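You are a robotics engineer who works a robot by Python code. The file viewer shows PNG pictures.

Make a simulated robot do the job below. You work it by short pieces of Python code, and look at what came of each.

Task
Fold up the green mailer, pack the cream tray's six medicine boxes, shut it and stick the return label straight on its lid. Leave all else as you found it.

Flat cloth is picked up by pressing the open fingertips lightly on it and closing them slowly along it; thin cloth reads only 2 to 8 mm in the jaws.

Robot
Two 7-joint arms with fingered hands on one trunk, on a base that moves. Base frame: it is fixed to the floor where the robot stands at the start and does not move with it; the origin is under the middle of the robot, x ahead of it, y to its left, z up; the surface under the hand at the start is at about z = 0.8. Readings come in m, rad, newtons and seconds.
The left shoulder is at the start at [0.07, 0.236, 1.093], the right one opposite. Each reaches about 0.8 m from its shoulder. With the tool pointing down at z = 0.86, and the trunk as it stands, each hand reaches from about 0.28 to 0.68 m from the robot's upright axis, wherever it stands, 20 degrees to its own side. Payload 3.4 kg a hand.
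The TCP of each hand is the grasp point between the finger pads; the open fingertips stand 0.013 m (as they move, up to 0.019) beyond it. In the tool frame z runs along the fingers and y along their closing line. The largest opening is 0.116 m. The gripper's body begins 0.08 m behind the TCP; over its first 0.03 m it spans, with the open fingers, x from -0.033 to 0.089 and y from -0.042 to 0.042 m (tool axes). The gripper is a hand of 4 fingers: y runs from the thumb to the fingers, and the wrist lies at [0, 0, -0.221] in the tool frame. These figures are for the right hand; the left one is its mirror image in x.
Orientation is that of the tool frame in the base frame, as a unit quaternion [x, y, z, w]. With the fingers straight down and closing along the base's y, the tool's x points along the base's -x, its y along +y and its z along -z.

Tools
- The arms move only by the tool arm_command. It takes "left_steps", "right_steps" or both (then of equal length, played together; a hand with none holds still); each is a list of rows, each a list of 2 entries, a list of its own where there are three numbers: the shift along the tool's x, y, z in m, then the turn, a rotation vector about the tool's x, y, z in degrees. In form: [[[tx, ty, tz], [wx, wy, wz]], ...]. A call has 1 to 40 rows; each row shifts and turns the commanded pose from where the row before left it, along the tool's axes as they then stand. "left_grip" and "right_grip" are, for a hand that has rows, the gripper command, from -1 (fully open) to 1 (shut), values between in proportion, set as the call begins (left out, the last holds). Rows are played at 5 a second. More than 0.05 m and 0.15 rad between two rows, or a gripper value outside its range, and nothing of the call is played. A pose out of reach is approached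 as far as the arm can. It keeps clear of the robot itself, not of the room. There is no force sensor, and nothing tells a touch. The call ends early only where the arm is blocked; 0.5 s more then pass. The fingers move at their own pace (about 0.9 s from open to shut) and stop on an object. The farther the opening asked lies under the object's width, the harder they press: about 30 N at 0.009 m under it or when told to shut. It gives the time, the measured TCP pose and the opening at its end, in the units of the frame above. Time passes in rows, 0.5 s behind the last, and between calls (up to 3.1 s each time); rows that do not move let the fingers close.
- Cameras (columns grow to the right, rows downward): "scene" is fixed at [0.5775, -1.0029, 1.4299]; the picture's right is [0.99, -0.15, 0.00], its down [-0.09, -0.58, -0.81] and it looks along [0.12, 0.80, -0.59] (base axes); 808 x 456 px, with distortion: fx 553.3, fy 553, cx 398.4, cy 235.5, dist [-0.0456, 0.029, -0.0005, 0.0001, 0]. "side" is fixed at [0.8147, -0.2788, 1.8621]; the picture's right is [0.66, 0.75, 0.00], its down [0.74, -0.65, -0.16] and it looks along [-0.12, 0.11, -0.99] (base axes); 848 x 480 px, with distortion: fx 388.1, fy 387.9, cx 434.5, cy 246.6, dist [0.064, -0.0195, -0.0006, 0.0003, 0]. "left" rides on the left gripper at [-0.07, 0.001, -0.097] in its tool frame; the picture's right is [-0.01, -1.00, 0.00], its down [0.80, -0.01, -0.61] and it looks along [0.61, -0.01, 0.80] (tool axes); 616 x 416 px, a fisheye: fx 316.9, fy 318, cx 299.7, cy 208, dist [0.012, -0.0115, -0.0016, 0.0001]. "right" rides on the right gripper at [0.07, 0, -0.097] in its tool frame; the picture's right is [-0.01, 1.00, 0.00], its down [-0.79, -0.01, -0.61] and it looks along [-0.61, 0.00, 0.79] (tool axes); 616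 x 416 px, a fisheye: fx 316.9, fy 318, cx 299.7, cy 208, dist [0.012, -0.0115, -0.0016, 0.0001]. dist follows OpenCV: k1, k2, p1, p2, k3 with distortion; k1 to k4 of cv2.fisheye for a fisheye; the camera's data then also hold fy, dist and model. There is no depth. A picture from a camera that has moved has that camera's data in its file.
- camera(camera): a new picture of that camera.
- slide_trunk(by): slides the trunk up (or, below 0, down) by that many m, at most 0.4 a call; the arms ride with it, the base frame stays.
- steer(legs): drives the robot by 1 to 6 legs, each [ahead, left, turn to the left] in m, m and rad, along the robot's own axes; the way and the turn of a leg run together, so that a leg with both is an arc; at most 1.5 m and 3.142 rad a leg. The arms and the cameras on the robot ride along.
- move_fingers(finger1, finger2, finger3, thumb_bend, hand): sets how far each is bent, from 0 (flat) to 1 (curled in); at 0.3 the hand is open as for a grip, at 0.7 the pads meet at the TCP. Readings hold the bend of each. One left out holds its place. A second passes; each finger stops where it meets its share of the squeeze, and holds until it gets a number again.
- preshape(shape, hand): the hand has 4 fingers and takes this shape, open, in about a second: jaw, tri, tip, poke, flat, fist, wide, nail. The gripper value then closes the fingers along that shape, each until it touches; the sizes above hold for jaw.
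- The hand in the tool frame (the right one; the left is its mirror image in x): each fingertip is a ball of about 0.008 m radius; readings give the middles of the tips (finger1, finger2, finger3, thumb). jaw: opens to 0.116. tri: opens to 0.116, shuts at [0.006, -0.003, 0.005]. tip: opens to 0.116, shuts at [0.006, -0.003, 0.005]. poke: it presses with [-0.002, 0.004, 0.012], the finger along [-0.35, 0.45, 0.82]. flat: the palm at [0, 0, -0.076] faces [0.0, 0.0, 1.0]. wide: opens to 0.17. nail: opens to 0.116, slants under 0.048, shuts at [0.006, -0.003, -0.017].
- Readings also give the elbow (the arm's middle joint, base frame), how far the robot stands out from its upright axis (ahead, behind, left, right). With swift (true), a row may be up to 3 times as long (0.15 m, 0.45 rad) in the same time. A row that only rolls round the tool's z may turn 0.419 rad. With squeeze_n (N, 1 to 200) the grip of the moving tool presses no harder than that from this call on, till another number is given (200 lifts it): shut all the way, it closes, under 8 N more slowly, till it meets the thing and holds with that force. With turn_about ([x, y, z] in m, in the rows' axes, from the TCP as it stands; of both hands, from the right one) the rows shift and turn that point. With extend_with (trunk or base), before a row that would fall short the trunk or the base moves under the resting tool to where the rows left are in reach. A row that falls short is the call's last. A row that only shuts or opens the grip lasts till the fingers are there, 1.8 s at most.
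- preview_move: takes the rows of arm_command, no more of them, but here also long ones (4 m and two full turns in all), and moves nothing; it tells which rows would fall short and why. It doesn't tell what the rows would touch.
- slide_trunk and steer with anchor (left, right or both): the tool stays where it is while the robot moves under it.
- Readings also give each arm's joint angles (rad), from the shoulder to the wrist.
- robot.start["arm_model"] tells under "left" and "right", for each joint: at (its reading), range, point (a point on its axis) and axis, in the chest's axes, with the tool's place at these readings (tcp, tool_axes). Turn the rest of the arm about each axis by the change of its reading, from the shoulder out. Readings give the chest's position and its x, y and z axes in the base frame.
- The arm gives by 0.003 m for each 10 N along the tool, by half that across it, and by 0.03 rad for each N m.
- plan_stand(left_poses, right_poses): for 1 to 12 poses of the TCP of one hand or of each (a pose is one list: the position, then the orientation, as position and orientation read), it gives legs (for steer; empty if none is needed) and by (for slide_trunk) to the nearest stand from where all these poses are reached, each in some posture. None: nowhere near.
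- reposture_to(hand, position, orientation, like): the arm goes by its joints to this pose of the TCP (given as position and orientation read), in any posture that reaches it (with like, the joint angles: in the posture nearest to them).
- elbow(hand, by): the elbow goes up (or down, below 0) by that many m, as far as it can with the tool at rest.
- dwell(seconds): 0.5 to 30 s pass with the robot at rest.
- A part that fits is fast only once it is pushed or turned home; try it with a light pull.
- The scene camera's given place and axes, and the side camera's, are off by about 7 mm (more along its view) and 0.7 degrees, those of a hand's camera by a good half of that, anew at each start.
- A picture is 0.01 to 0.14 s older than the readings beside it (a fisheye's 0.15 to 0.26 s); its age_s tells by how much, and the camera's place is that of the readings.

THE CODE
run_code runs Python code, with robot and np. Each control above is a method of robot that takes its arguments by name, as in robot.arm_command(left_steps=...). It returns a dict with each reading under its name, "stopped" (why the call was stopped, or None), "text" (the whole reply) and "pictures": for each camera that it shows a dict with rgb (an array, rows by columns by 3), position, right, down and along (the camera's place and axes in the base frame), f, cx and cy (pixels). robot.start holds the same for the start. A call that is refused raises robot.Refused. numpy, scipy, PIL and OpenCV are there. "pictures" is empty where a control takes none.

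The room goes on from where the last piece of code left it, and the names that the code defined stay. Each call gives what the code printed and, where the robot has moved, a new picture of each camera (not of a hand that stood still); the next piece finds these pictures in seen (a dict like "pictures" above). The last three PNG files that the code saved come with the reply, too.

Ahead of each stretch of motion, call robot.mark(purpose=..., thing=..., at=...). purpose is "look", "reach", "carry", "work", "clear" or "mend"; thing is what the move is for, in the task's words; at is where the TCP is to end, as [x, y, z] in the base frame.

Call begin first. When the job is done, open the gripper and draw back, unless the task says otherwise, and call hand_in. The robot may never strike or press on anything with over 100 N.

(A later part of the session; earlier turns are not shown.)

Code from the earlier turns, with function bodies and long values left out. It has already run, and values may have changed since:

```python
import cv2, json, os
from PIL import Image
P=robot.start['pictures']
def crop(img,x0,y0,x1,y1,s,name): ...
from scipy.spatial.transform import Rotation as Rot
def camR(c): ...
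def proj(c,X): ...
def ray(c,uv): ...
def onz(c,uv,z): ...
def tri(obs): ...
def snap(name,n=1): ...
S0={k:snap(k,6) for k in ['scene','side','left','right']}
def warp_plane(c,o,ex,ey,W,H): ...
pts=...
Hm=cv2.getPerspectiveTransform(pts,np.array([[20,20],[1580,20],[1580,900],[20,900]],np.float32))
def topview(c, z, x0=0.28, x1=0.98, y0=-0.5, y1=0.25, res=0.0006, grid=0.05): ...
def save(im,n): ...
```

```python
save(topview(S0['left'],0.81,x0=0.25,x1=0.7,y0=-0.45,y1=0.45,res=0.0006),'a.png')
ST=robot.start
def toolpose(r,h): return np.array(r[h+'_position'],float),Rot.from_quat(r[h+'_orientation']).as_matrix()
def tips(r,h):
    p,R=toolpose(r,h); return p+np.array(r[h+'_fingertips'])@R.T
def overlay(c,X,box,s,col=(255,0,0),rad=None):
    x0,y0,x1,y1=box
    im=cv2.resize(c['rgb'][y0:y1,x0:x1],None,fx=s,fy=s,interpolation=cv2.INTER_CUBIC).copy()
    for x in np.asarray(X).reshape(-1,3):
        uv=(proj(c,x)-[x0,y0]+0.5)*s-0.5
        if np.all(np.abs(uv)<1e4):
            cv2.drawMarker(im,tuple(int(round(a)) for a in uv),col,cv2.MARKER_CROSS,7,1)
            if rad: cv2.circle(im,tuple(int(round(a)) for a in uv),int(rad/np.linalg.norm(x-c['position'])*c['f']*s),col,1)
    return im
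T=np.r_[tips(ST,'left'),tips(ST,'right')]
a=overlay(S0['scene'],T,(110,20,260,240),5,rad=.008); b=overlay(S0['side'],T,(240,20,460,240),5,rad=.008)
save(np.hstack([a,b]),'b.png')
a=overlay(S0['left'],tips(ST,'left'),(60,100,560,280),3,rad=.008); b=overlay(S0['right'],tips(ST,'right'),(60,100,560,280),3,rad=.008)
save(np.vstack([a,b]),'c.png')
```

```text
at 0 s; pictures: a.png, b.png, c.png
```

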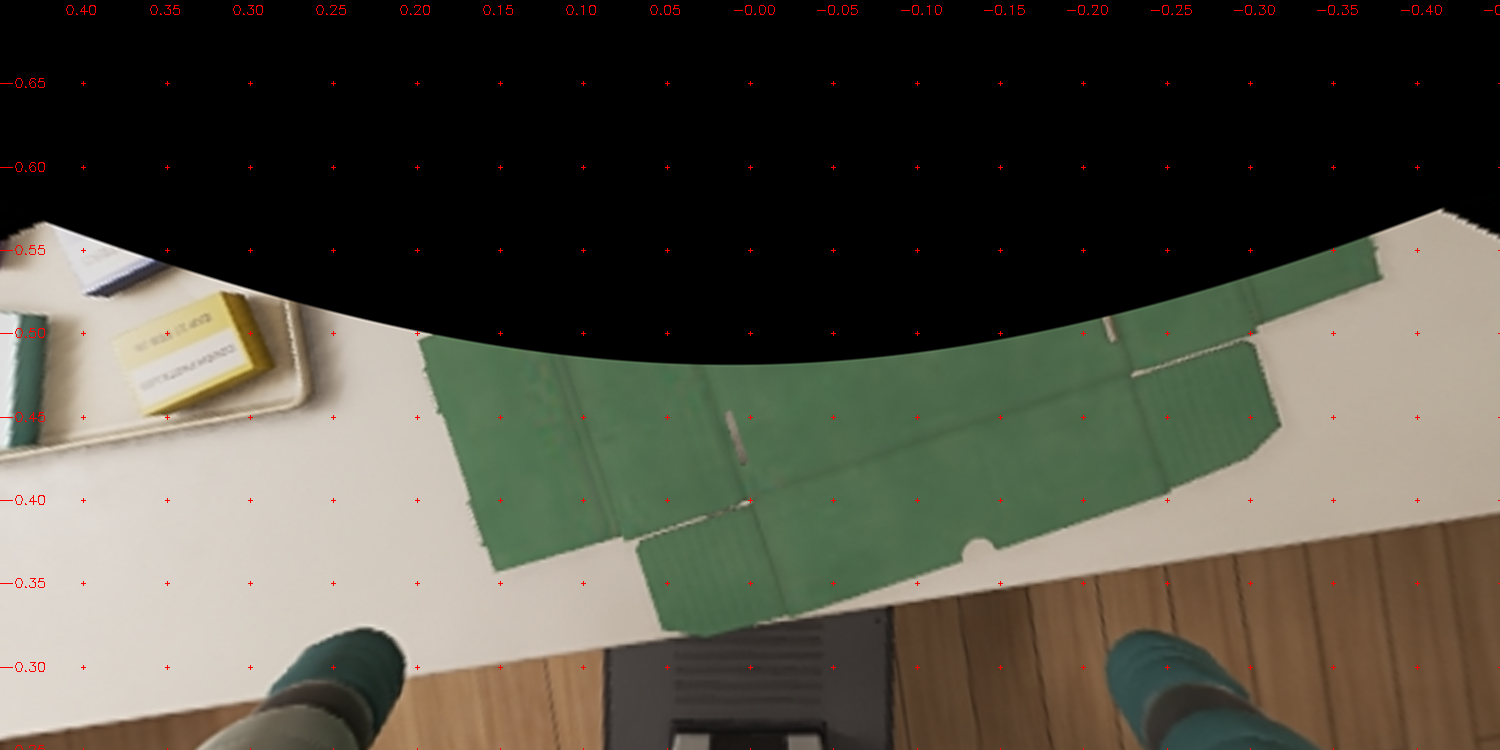

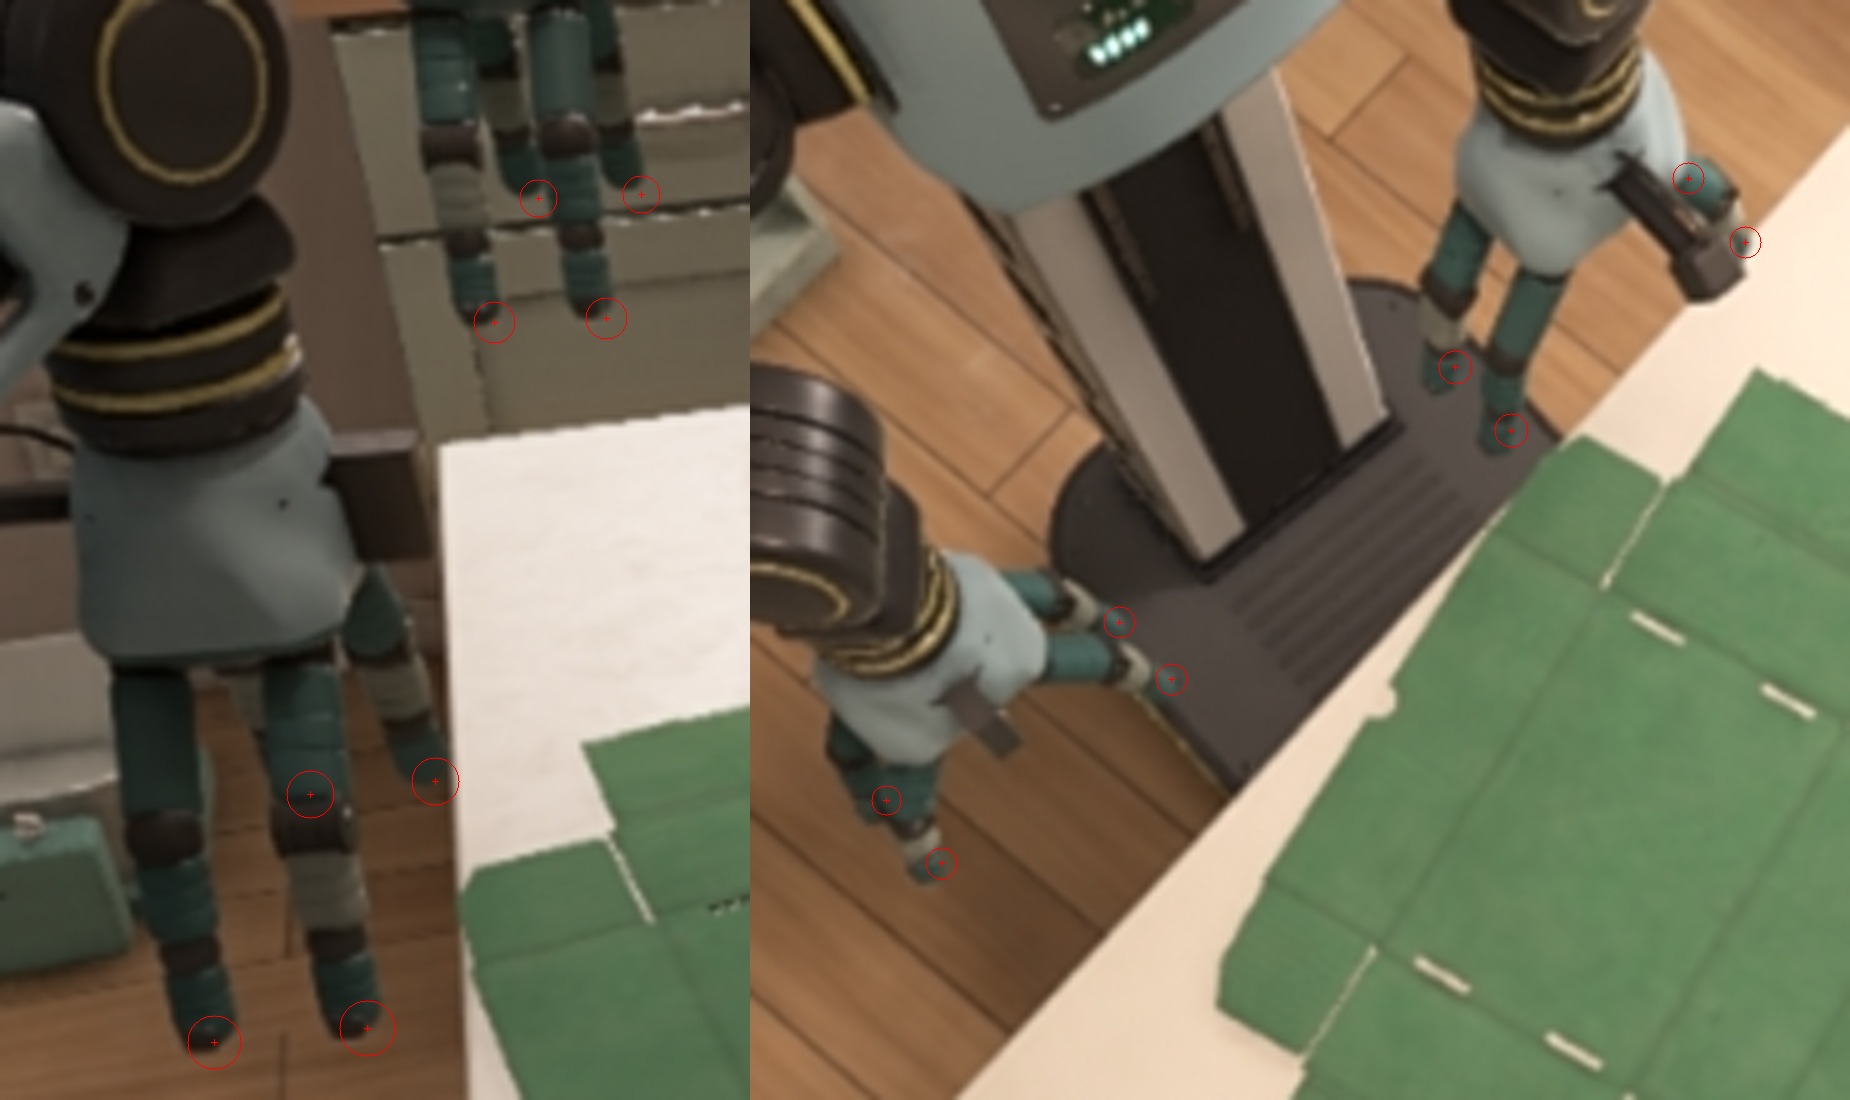

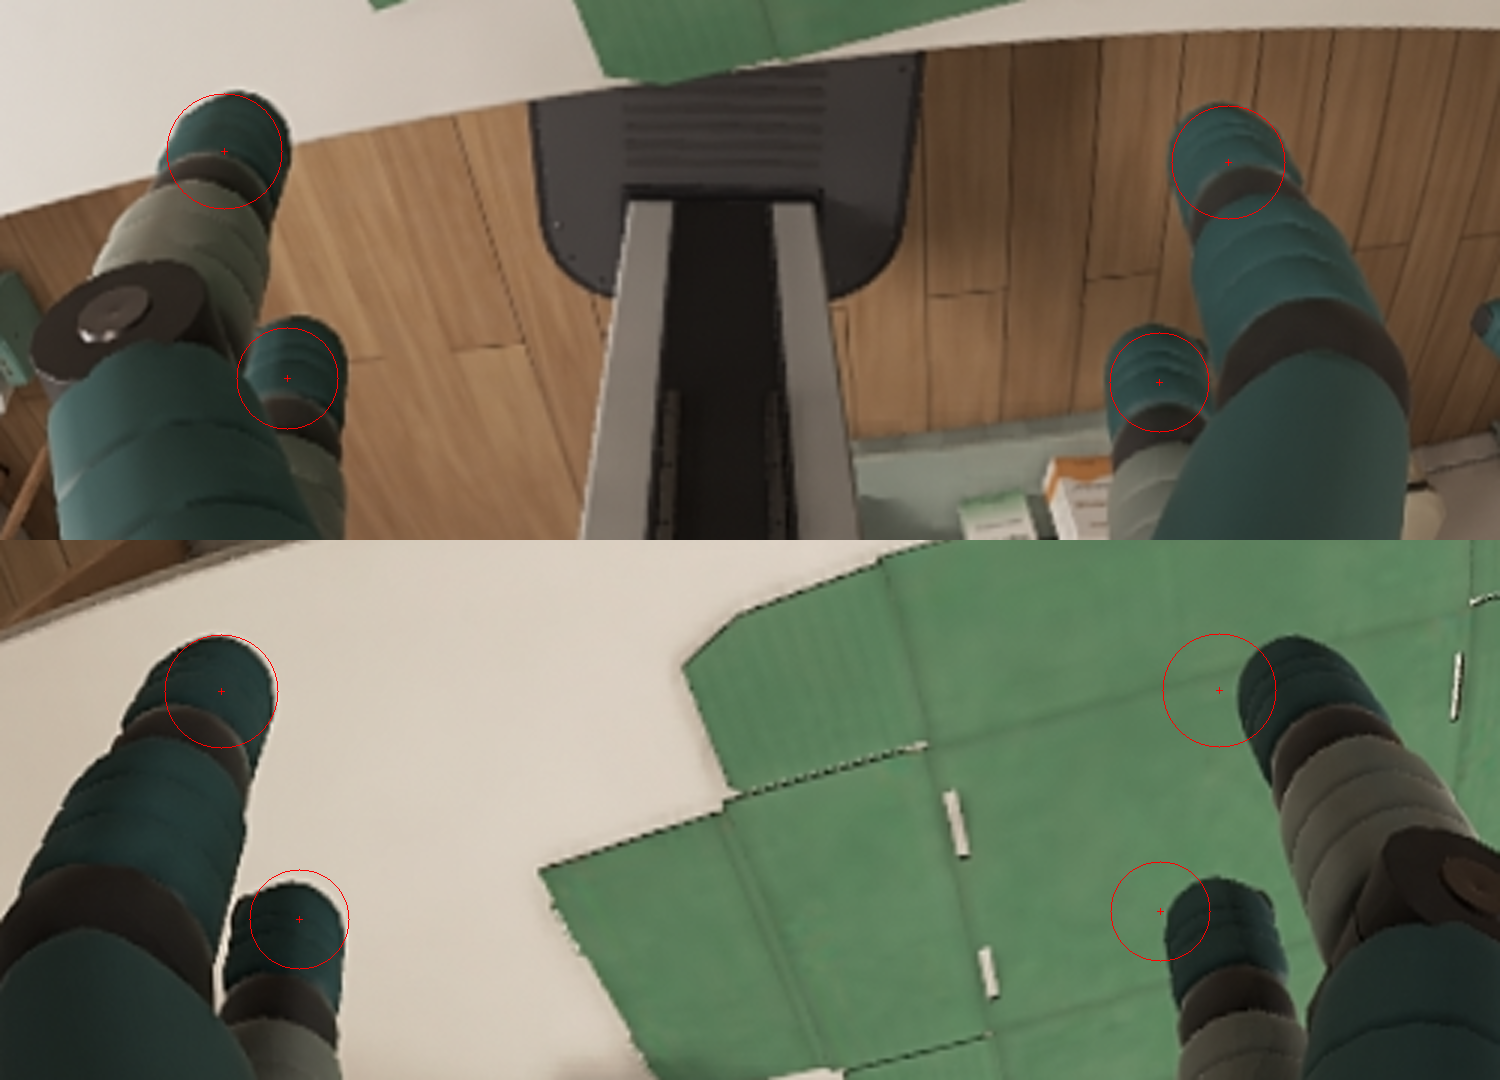

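```python
from scipy.optimize import least_squares
def tv2px(cn,u,v):
    if cn=='left': X=[0.7-v*.0006,0.45-u*.0006,0.81]
    else: X=[0.98-v*.0006,0.25-u*.0006,0.81]
    return proj(S0[cn],np.array(X))
C={ 'slotFL':dict(side=(415,906),scene=(389,912),right=(385,908),left=(737,437)),
'slotBL':dict(side=(369,770),scene=(342,773)),
'slotFR':dict(side=(788,781),scene=(772,783),right=(768,783)),
'slotBR':dict(side=(742,646),scene=(724,645),right=(721,645)),
'inLF':dict(side=(171,1046),scene=(139,1052),left=(496,571)),
'inLB':dict(side=(94,810),scene=(59,814),right=(51,804),left=(420,340)),
'inRF':dict(side=(1066,745),scene=(1057,743),right=(1052,749),left=(1383,279)),
'inRB':dict(scene=(974,507),right=(973,507)),
'notch':dict(side=(660,1009),scene=(645,1012),right=(637,1015),left=(978,537)),
'earFR':dict(side=(964,893),scene=(955,893),right=(948,899),left=(1281,425)),
'wingR':dict(side=(714,232),scene=(694,225),right=(694,216)),
'wingL':dict(side=(143,426),scene=(105,420)),
'earFL':dict(side=(341,1103),scene=(317,1107),right=(307,1108),left=(663,629)),
'earBL':dict(side=(194,661),scene=(160,661)),
'earBR':dict(side=(818,452),right=(798,442)),
'cFR':dict(side=(818,845),scene=(803,844),right=(795,846),left=(1131,375)),
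'cFL':dict(side=(429,972),scene=(412,977),right=(399,977),left=(750,501)),
'cBR':dict(side=(729,581),scene=(710,580),right=(709,576)),
}
OBS=[(n,cn,tv2px(cn,*uv)) for n,d in C.items() for cn,uv in d.items()]
names=list(C)
TL=tips(ST,'left');TR=tips(ST,'right')
# use nominal tip positions
nomL=np.array([[-.019,.066,.005],[.019,.066,.005],[.019,-.066,.005],[-.019,-.066,.005]]);nomR=nomL*[-1,1,1]
pL,RL=toolpose(ST,'left');pR,RR=toolpose(ST,'right');TL=pL+nomL@RL.T;TR=pR+nomR@RR.T
def cp(u,v,x0,y0,s): return np.array([(u+.5)/s-.5+x0,(v+.5)/s-.5+y0])
def near(cn,uv,TT):
    i=np.argmin(np.linalg.norm(proj(S0[cn],TT)-uv,axis=1)); return (cn,TT[i],uv)
TO=[]
for u,v in [(477,303),(586,298),(519,177),(624,172)]: TO.append(near('scene',cp(u,v,110,20,5),TL))
for u,v in [(205,1027),(343,1012),(420,765)]: TO.append(near('scene',cp(u,v,110,20,5),TR))
for u,v in [(1440,378),(1497,441)]: TO.append(near('side',cp(u-750,v,240,20,5),TL))
for u,v in [(927,868),(873,808)]: TO.append(near('side',cp(u-750,v,240,20,5),TR))
for u,v in [(235,148),(298,366),(1224,157),(1155,374)]: TO.append(near('left',cp(u,v,60,100,3),TL))
for u,v in [(219,690),(292,932),(1292,690),(1217,928)]: TO.append(near('right',cp(u,v-540,60,100,3),TR))
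CN=['scene','side','left','right']
def corr(c,q):
    # q: shift and turn in the camera's own axes
    R=camR(c); d=dict(c); d['position']=c['position']+q[:3]@R
    R2=Rot.from_rotvec(q[3:6]).as_matrix()@R
    d['right'],d['down'],d['along']=R2; return d
def resid(x,free=False):
    cams={cn:corr(S0[cn],x[6*i:6*i+6]) for i,cn in enumerate(CN)}
    z=x[24]; XY=x[25:].reshape(-1,3); r=[]
    for n,cn,uv in OBS:
        p=XY[names.index(n)]; r+=list((proj(cams[cn],np.array([p[0],p[1],z+p[2]]))-uv)/0.4)
    for cn,X,uv in TO: r+=list((proj(cams[cn],X)-uv)/(0.7 if cn in('scene','side') else 2.0))
    for i,cn in enumerate(CN):
        k=1 if i<2 else .6
        r+=list(x[6*i:6*i+3]/(np.array([.005,.005,.01])*k))+list(x[6*i+3:6*i+6]/(.009*k))
    r+=list(XY[:,2]/(0.02 if free else 0.0002))
    return np.array(r)
x0=np.r_[np.zeros(24),0.81,np.array([np.r_[onz(S0[cn],uv,.81)[0][:2],0] for n in names for (m,cn,uv) in [next(o for o in OBS if o[0]==n)]]).ravel()]
for free in (True,False):
    s=least_squares(resid,x0,args=(free,)); x=s.x
    print('cost',s.cost,'z',x[24]); print(np.round(x[:24].reshape(4,6)*1000,1))
    cov=np.linalg.inv(s.jac.T@s.jac); print('sd z',np.sqrt(cov[24,24]))
    for n,p in zip(names,x[25:].reshape(-1,3)): print(n,np.round(p[:2],4),round(p[2]+x[24],4))
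print(np.round(s.fun[2*len(OBS):2*len(OBS)+2*len(TO)].reshape(-1,2),1))
CAL={cn:x[6*i:6*i+6].copy() for i,cn in enumerate(CN)}
```

```text
cost 22.93367395329857 z 0.8038132623737475
[[ 0.8  0.4  3.7  7.5 -1.8 -6.6]
 [ 1.5 -4.  -5.8  3.1 -5.6 -2.4]
 [-0.1  0.7 -3.   1.9  3.4  3.3]
 [-3.8 -0.9 10.6 -1.5  2.   4.3]]
sd z 0.004867215982483461
slotFL [0.4374 0.0097] 0.8042
slotBL [0.5202 0.038 ] 0.8039
slotFR [ 0.5127 -0.2165] 0.8039
slotBR [ 0.595  -0.1883] 0.8032
inLF [0.3549 0.1575] 0.8053
inLB [0.497  0.2043] 0.8048
inRF [ 0.5347 -0.3853] 0.8031
inRB [ 0.6771 -0.3378] 0.8037
notch [ 0.3754 -0.1384] 0.8026
earFR [ 0.445  -0.3234] 0.803
wingR [ 0.8464 -0.1726] 0.8037
wingL [0.7304 0.1746] 0.804
earFL [0.3195 0.0552] 0.804
earBL [0.5873 0.1439] 0.8042
earBR [ 0.7126 -0.2345] 0.8053
cFR [ 0.4756 -0.2325] 0.8028
cFL [0.3975 0.002 ] 0.8025
cBR [ 0.6343 -0.1815] 0.8043
cost 28.51135072328187 z 0.8026423190522143
[[ 1.7 -1.1  2.6  9.8 -1.1 -7.1]
 [ 2.4 -3.8 -6.7  3.2 -4.9 -2.4]
 [-0.   0.6 -3.1  2.7  3.6  3.3]
 [-3.6 -0.7 10.7 -3.4  2.9  5.7]]
sd z 0.0008979875688427142
slotFL [0.4371 0.01  ] 0.8027
slotBL [0.52   0.0384] 0.8026
slotFR [ 0.5127 -0.2164] 0.8027
slotBR [ 0.5948 -0.1884] 0.8026
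inLF [0.3539 0.1588] 0.8027
inLB [0.4968 0.2055] 0.8027
inRF [ 0.5345 -0.3856] 0.8026
inRB [ 0.6773 -0.3379] 0.8027
notch [ 0.375  -0.1387] 0.8026
earFR [ 0.4448 -0.3237] 0.8026
wingR [ 0.8467 -0.1726] 0.8026
wingL [0.7305 0.1751] 0.8026
earFL [0.3188 0.0556] 0.8027
earBL [0.5871 0.1445] 0.8026
earBR [ 0.7137 -0.2343] 0.8027
cFR [ 0.4753 -0.2327] 0.8026
cFL [0.3971 0.0017] 0.8025
cBR [ 0.6346 -0.1812] 0.8027
[[-0.8  0.3]
 [ 0.9 -0.5]
 [ 0.3 -0. ]
 [-0.3 -0.4]
 [-0.6 -0.4]
 [ 2.3  0.1]
 [ 0.6 -0.1]
 [-0.5 -0.6]
 [-0.3 -0.5]
 [ 0.5 -0.1]
 [ 0.8 -0.5]
 [ 0.2 -0.5]
 [ 0.4  0. ]
 [ 0.1  0. ]
 [-0.3  0.2]
 [-1.1 -0.2]
 [-0.3 -0.4]
 [ 0.5 -0.3]
 [-0.4 -0.5]]
at 0 s; pictures: none, as the robot has not moved
```

```python
def cal(c,n): return corr(c,CAL[n])
K0={n:cal(S0[n],n) for n in CN}
BX=dict(c=np.array([0.5162,-0.0891,0.0]),th=np.radians(18.45))
def BR(): return Rot.from_euler('z',BX['th']).as_matrix()
ZT=0.80
def B(u,v=None,w=None):
    p=np.array([u,v,w],float) if v is not None else np.asarray(u,float)
    return BX['c']+[0,0,ZT]+p@BR().T
def toB(X): return (np.asarray(X)-BX['c']-[0,0,ZT])@BR()
def boxview(c,w=0.003,u0=-0.2,u1=0.42,v0=-0.33,v1=0.33,res=0.0005,grid=0.05):
    W=int((v1-v0)/res);H=int((u1-u0)/res);R=BR()
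    im=warp_plane(c,B(u1,v1,w),-res*R[:,1],-res*R[:,0],W,H).copy()
    if grid:
        for x in np.arange(np.ceil(u0/grid-1e-6)*grid,u1,grid):
            v=int(round((u1-x)/res)); cv2.putText(im,'%.2f'%x,(2,v+4),0,0.45,(255,0,0),1)
            for y in np.arange(np.ceil(v0/grid-1e-6)*grid,v1,grid):
                u=int(round((v1-y)/res)); cv2.drawMarker(im,(u,v),(255,0,0),cv2.MARKER_CROSS,5,1)
        for y in np.arange(np.ceil(v0/grid-1e-6)*grid,v1,grid):
            u=int(round((v1-y)/res)); cv2.putText(im,'%.2f'%y,(u-18,14),0,0.45,(255,0,0),1)
    return im
save(boxview(K0['side']),'a.png');save(boxview(K0['right'],u0=-0.2,u1=0.2,v0=-0.33,v1=0.0,res=0.0003),'b.png')
crop(S0['right']['rgb'],220,0,616,380,3.5,'c.png')
```

```text
at 0 s; pictures: a.png, b.png, c.png
```

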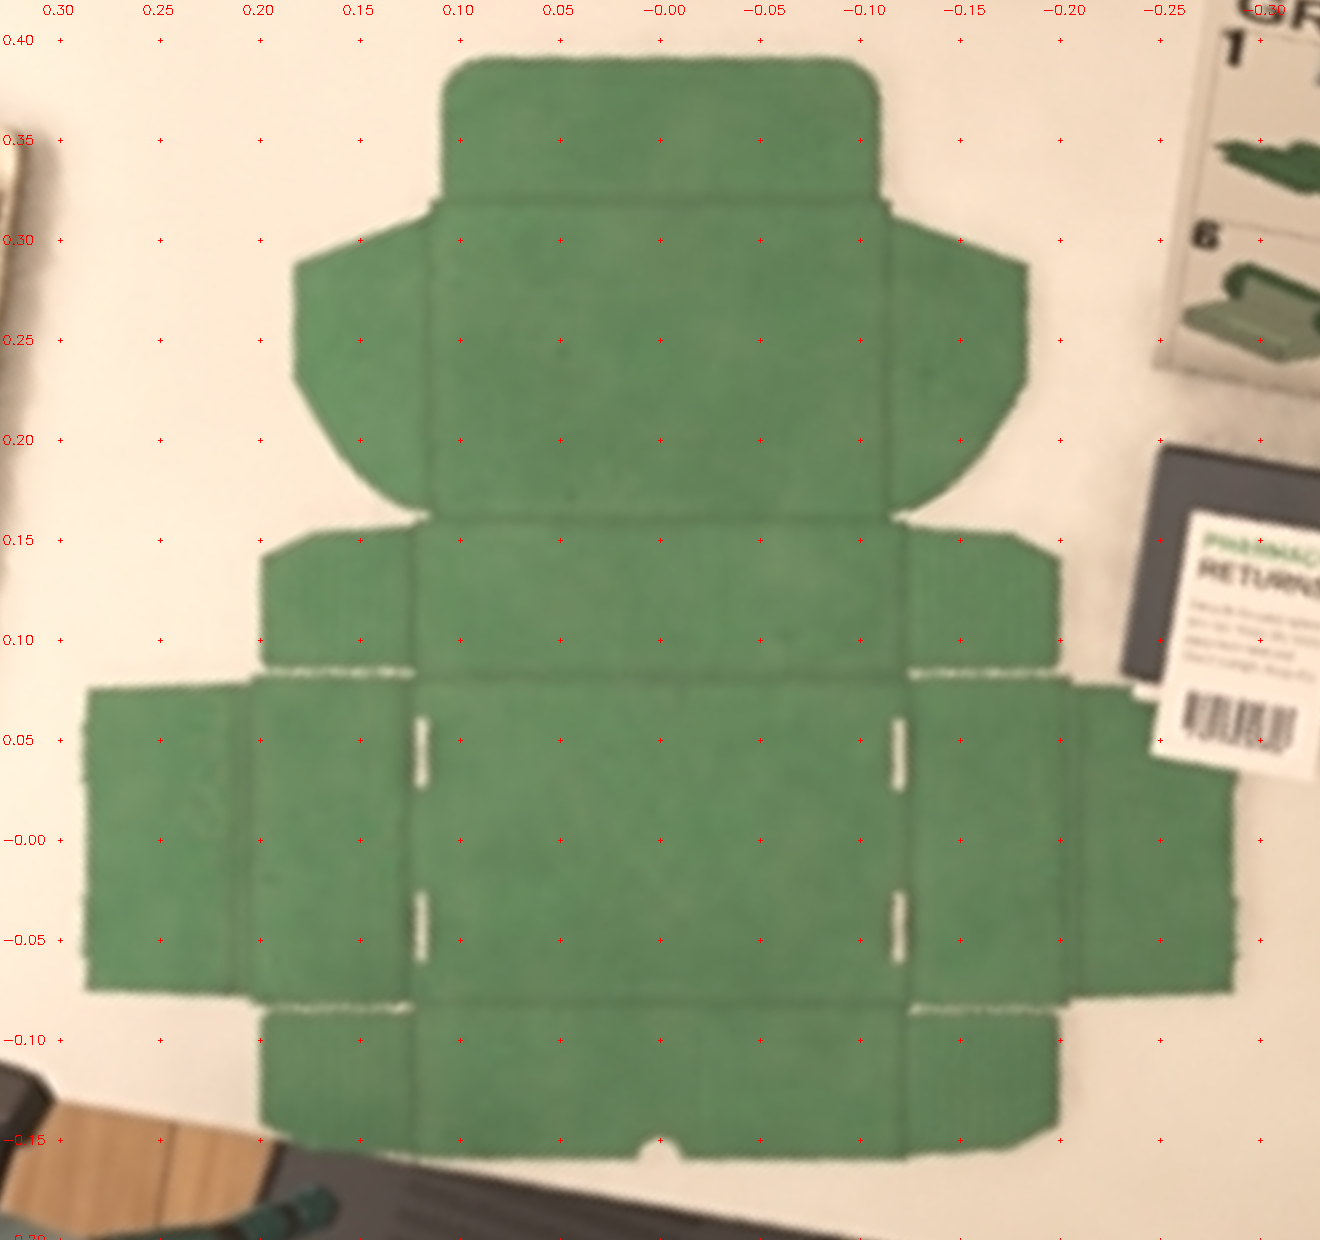

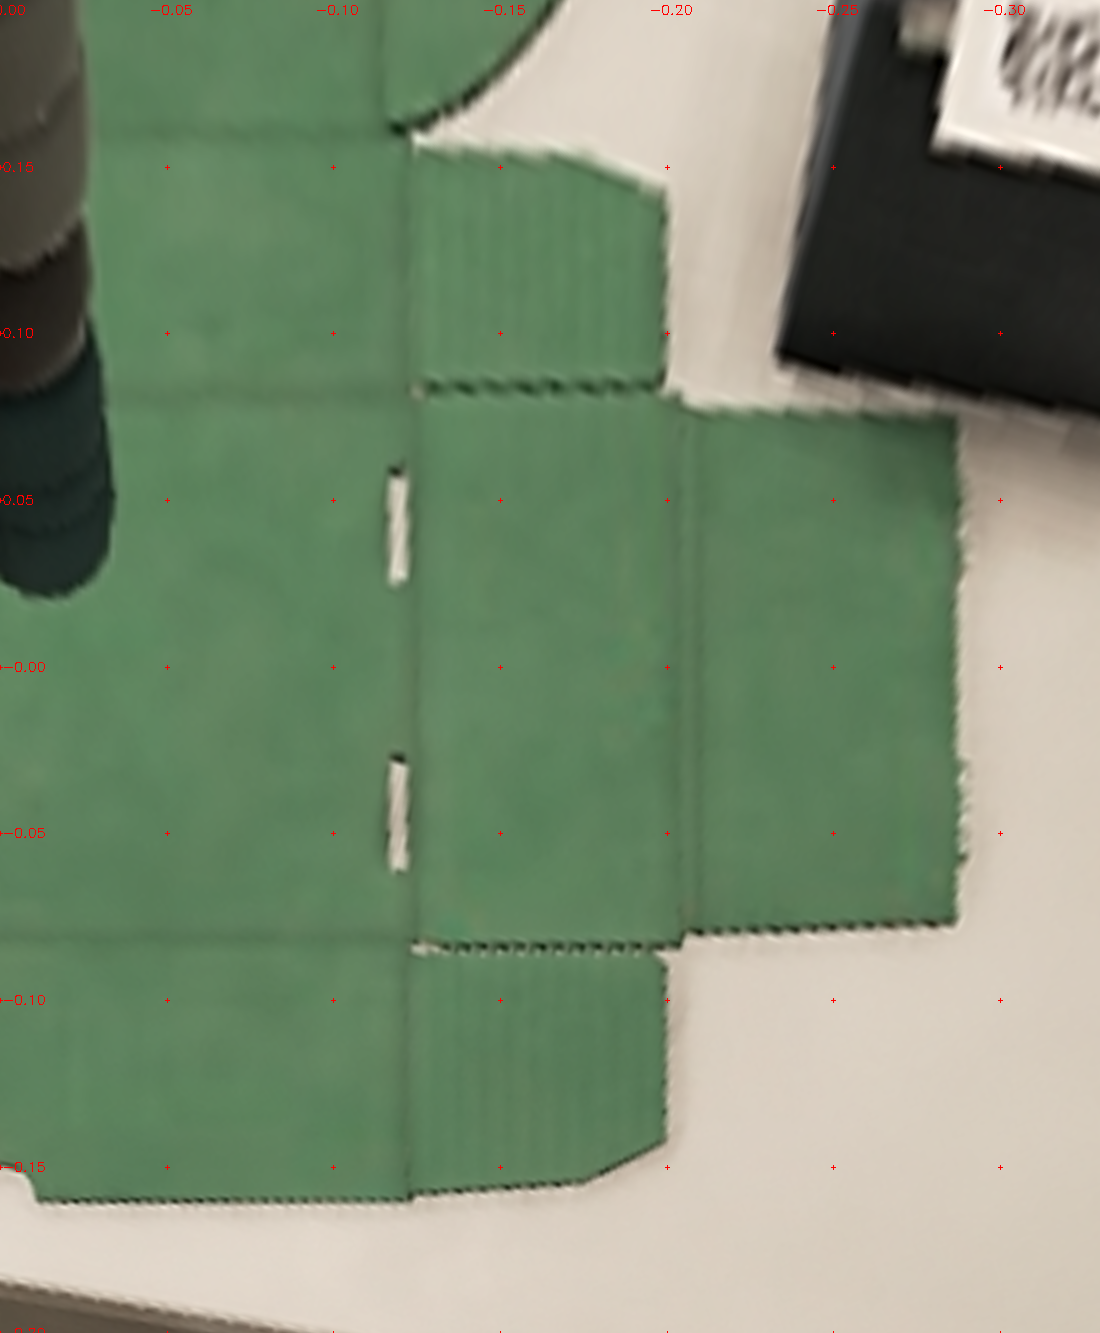

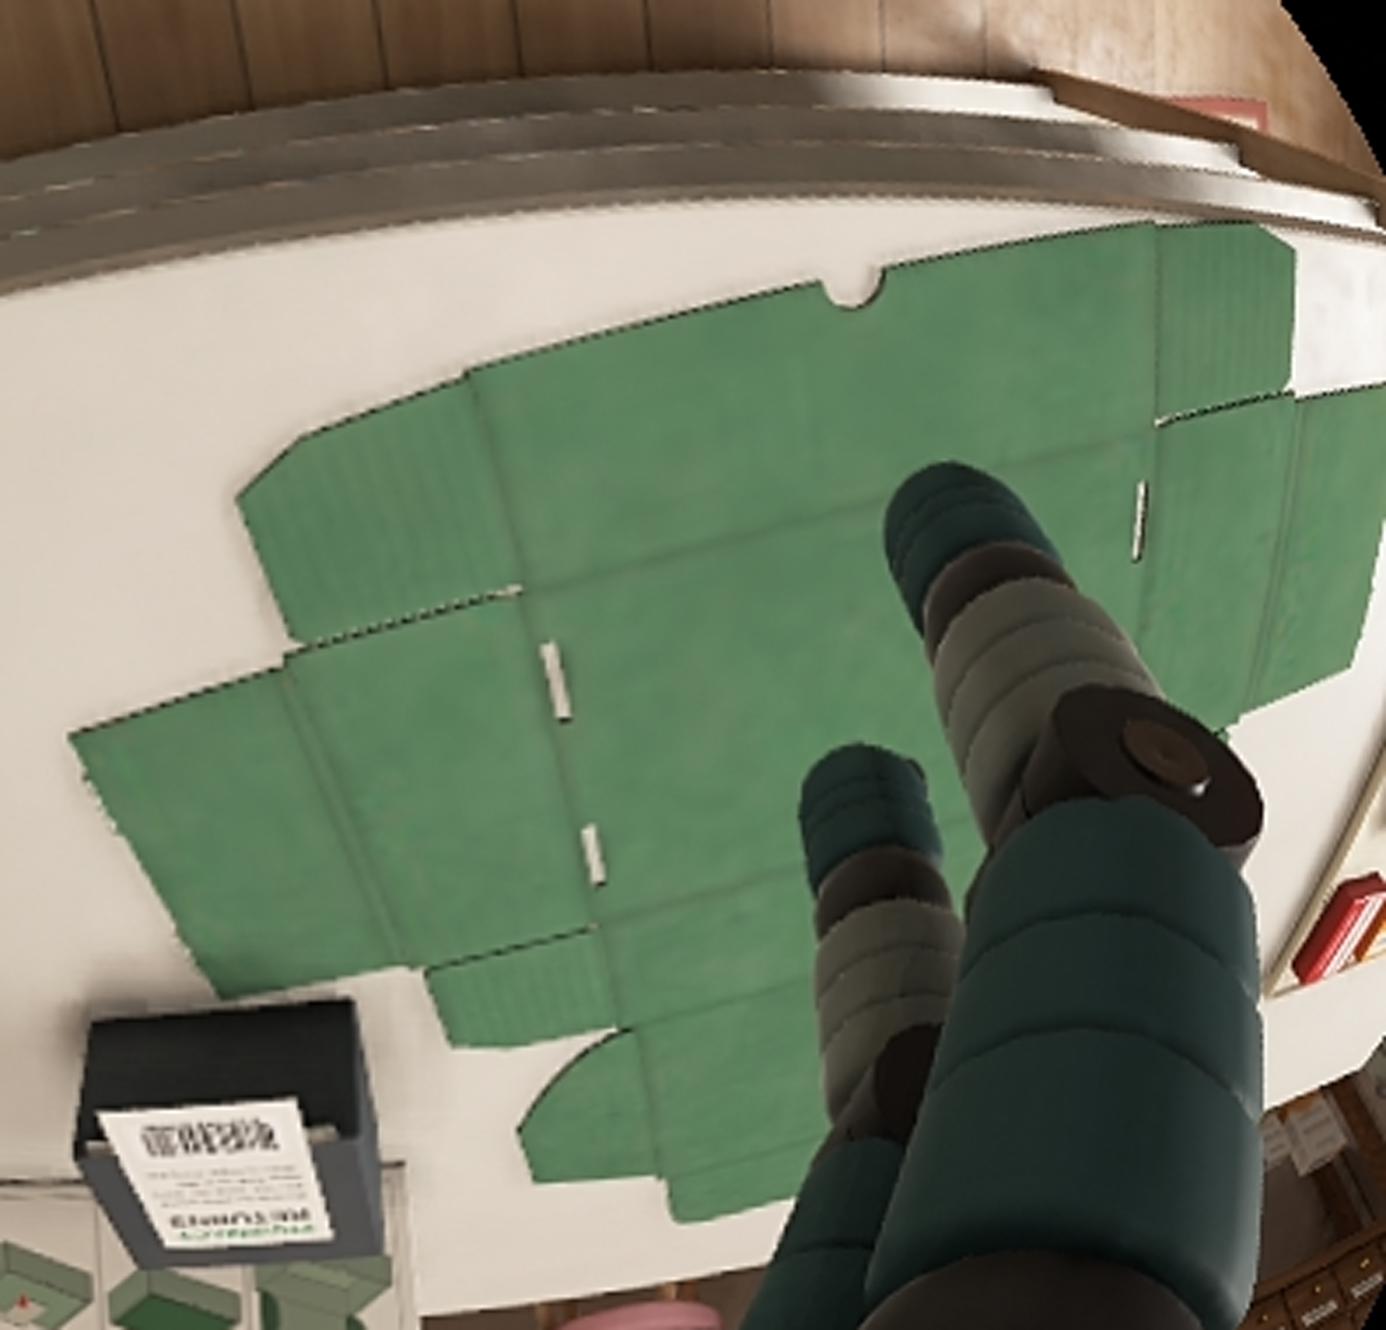

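```python
def zc(img,box,s): 
    x0,y0,x1,y1=box; c=cv2.resize(img[y0:y1,x0:x1],None,fx=s,fy=s,interpolation=cv2.INTER_CUBIC); return c
def gam(im,g=0.6): return (255*(im/255.)**g).astype(np.uint8)
a=np.hstack([zc(S0['right']['rgb'],(70,120,190,270),6),zc(S0['right']['rgb'],(440,120,560,270),6)])
b=np.hstack([zc(S0['left']['rgb'],(70,120,190,270),6),zc(S0['left']['rgb'],(420,120,540,270),6)])
save(gam(np.vstack([a,b])),'a.png')
def tvp(cn,u,v): return (K0[cn],tv2px(cn,u,v))
L={'lab_FL':dict(side=(937,580),scene=(764,542),right=(919,377)),
'lab_FR':dict(side=(1073,558),scene=(908,522),right=(1085,351)),
'lab_BL':dict(side=(907,379),scene=(726,329),right=(881,114)),
'lab_BR':dict(side=(1043,359),scene=(872,306),right=(1051,93)),
'pr_BL':dict(side=(866,336),scene=(688,287),right=(828,76)),
'pr_BR':dict(side=(1069,305),scene=(906,254),right=(1084,42)),
'pr_FL':dict(side=(893,526),scene=(722,487),right=(868,308)),
'pr_FR':dict(side=(1098,494),scene=(935,453),right=(1116,272))}
LAB={}
for n,d in L.items():
    X,e=tri([tvp(cn,*uv) for cn,uv in d.items()]); LAB[n]=X; print(n,np.round(X,4),np.round(toB(X),4),e)
for uv in [(1249,975),(830,1043),(360,1112),(0,1163)]:
    print('edge',np.round(onz(K0['side'],tv2px('side',*uv),0.80),4))
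save(topview(K0['side'],0.82,x0=0.38,x1=0.8,y0=0.2,y1=0.6,res=0.0004),'b.png')
save(gam(zc(S0['left']['rgb'],(150,100,616,416),3),0.8),'c.png')
```

```text
lab_FL [ 0.6472 -0.3053  0.8755] [ 0.0559 -0.2466  0.0755] [array([-0.1,  0.1]), array([-0.3,  0.4]), array([0.5, 0.5])]
lab_FR [ 0.6586 -0.3814  0.876 ] [ 0.0426 -0.3223  0.076 ] [array([-0. , -0.4]), array([0.4, 0.3]), array([-0.2,  0.3])]
lab_BL [ 0.7604 -0.2885  0.8773] [ 0.1686 -0.2664  0.0773] [array([-0.2, -0.2]), array([ 0.4, -0. ]), array([ 0.1, -0. ])]
lab_BR [ 0.7718 -0.365   0.8772] [ 0.1551 -0.3427  0.0772] [array([ 0. , -0.2]), array([0.1, 0.2]), array([-0. ,  0.2])]
pr_BL [ 0.7842 -0.2646  0.8739] [ 0.1987 -0.2513  0.0739] [array([-0.1, -0.5]), array([0.6, 0. ]), array([-0.2,  0. ])]
pr_BR [ 0.8012 -0.3803  0.8743] [ 0.1782 -0.3664  0.0743] [array([-0.3, -0.4]), array([0.7, 0.3]), array([0.3, 0.2])]
pr_FL [ 0.6775 -0.2816  0.8748] [ 0.0921 -0.2336  0.0748] [array([-0.4,  0.3]), array([ 0.2, -0.2]), array([ 0.9, -0.2])]
pr_FR [ 0.6949 -0.3956  0.8757] [ 0.0725 -0.3473  0.0757] [array([ 0.1, -0.4]), array([0.3, 0.3]), array([-0.3,  0.3])]
edge [[ 0.3937 -0.4963  0.8   ]]
edge [[ 0.3531 -0.2413  0.8   ]]
edge [[0.312  0.0448 0.8   ]]
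edge [[0.2817 0.264  0.8   ]]
at 0 s; pictures: a.png, b.png, c.png
```

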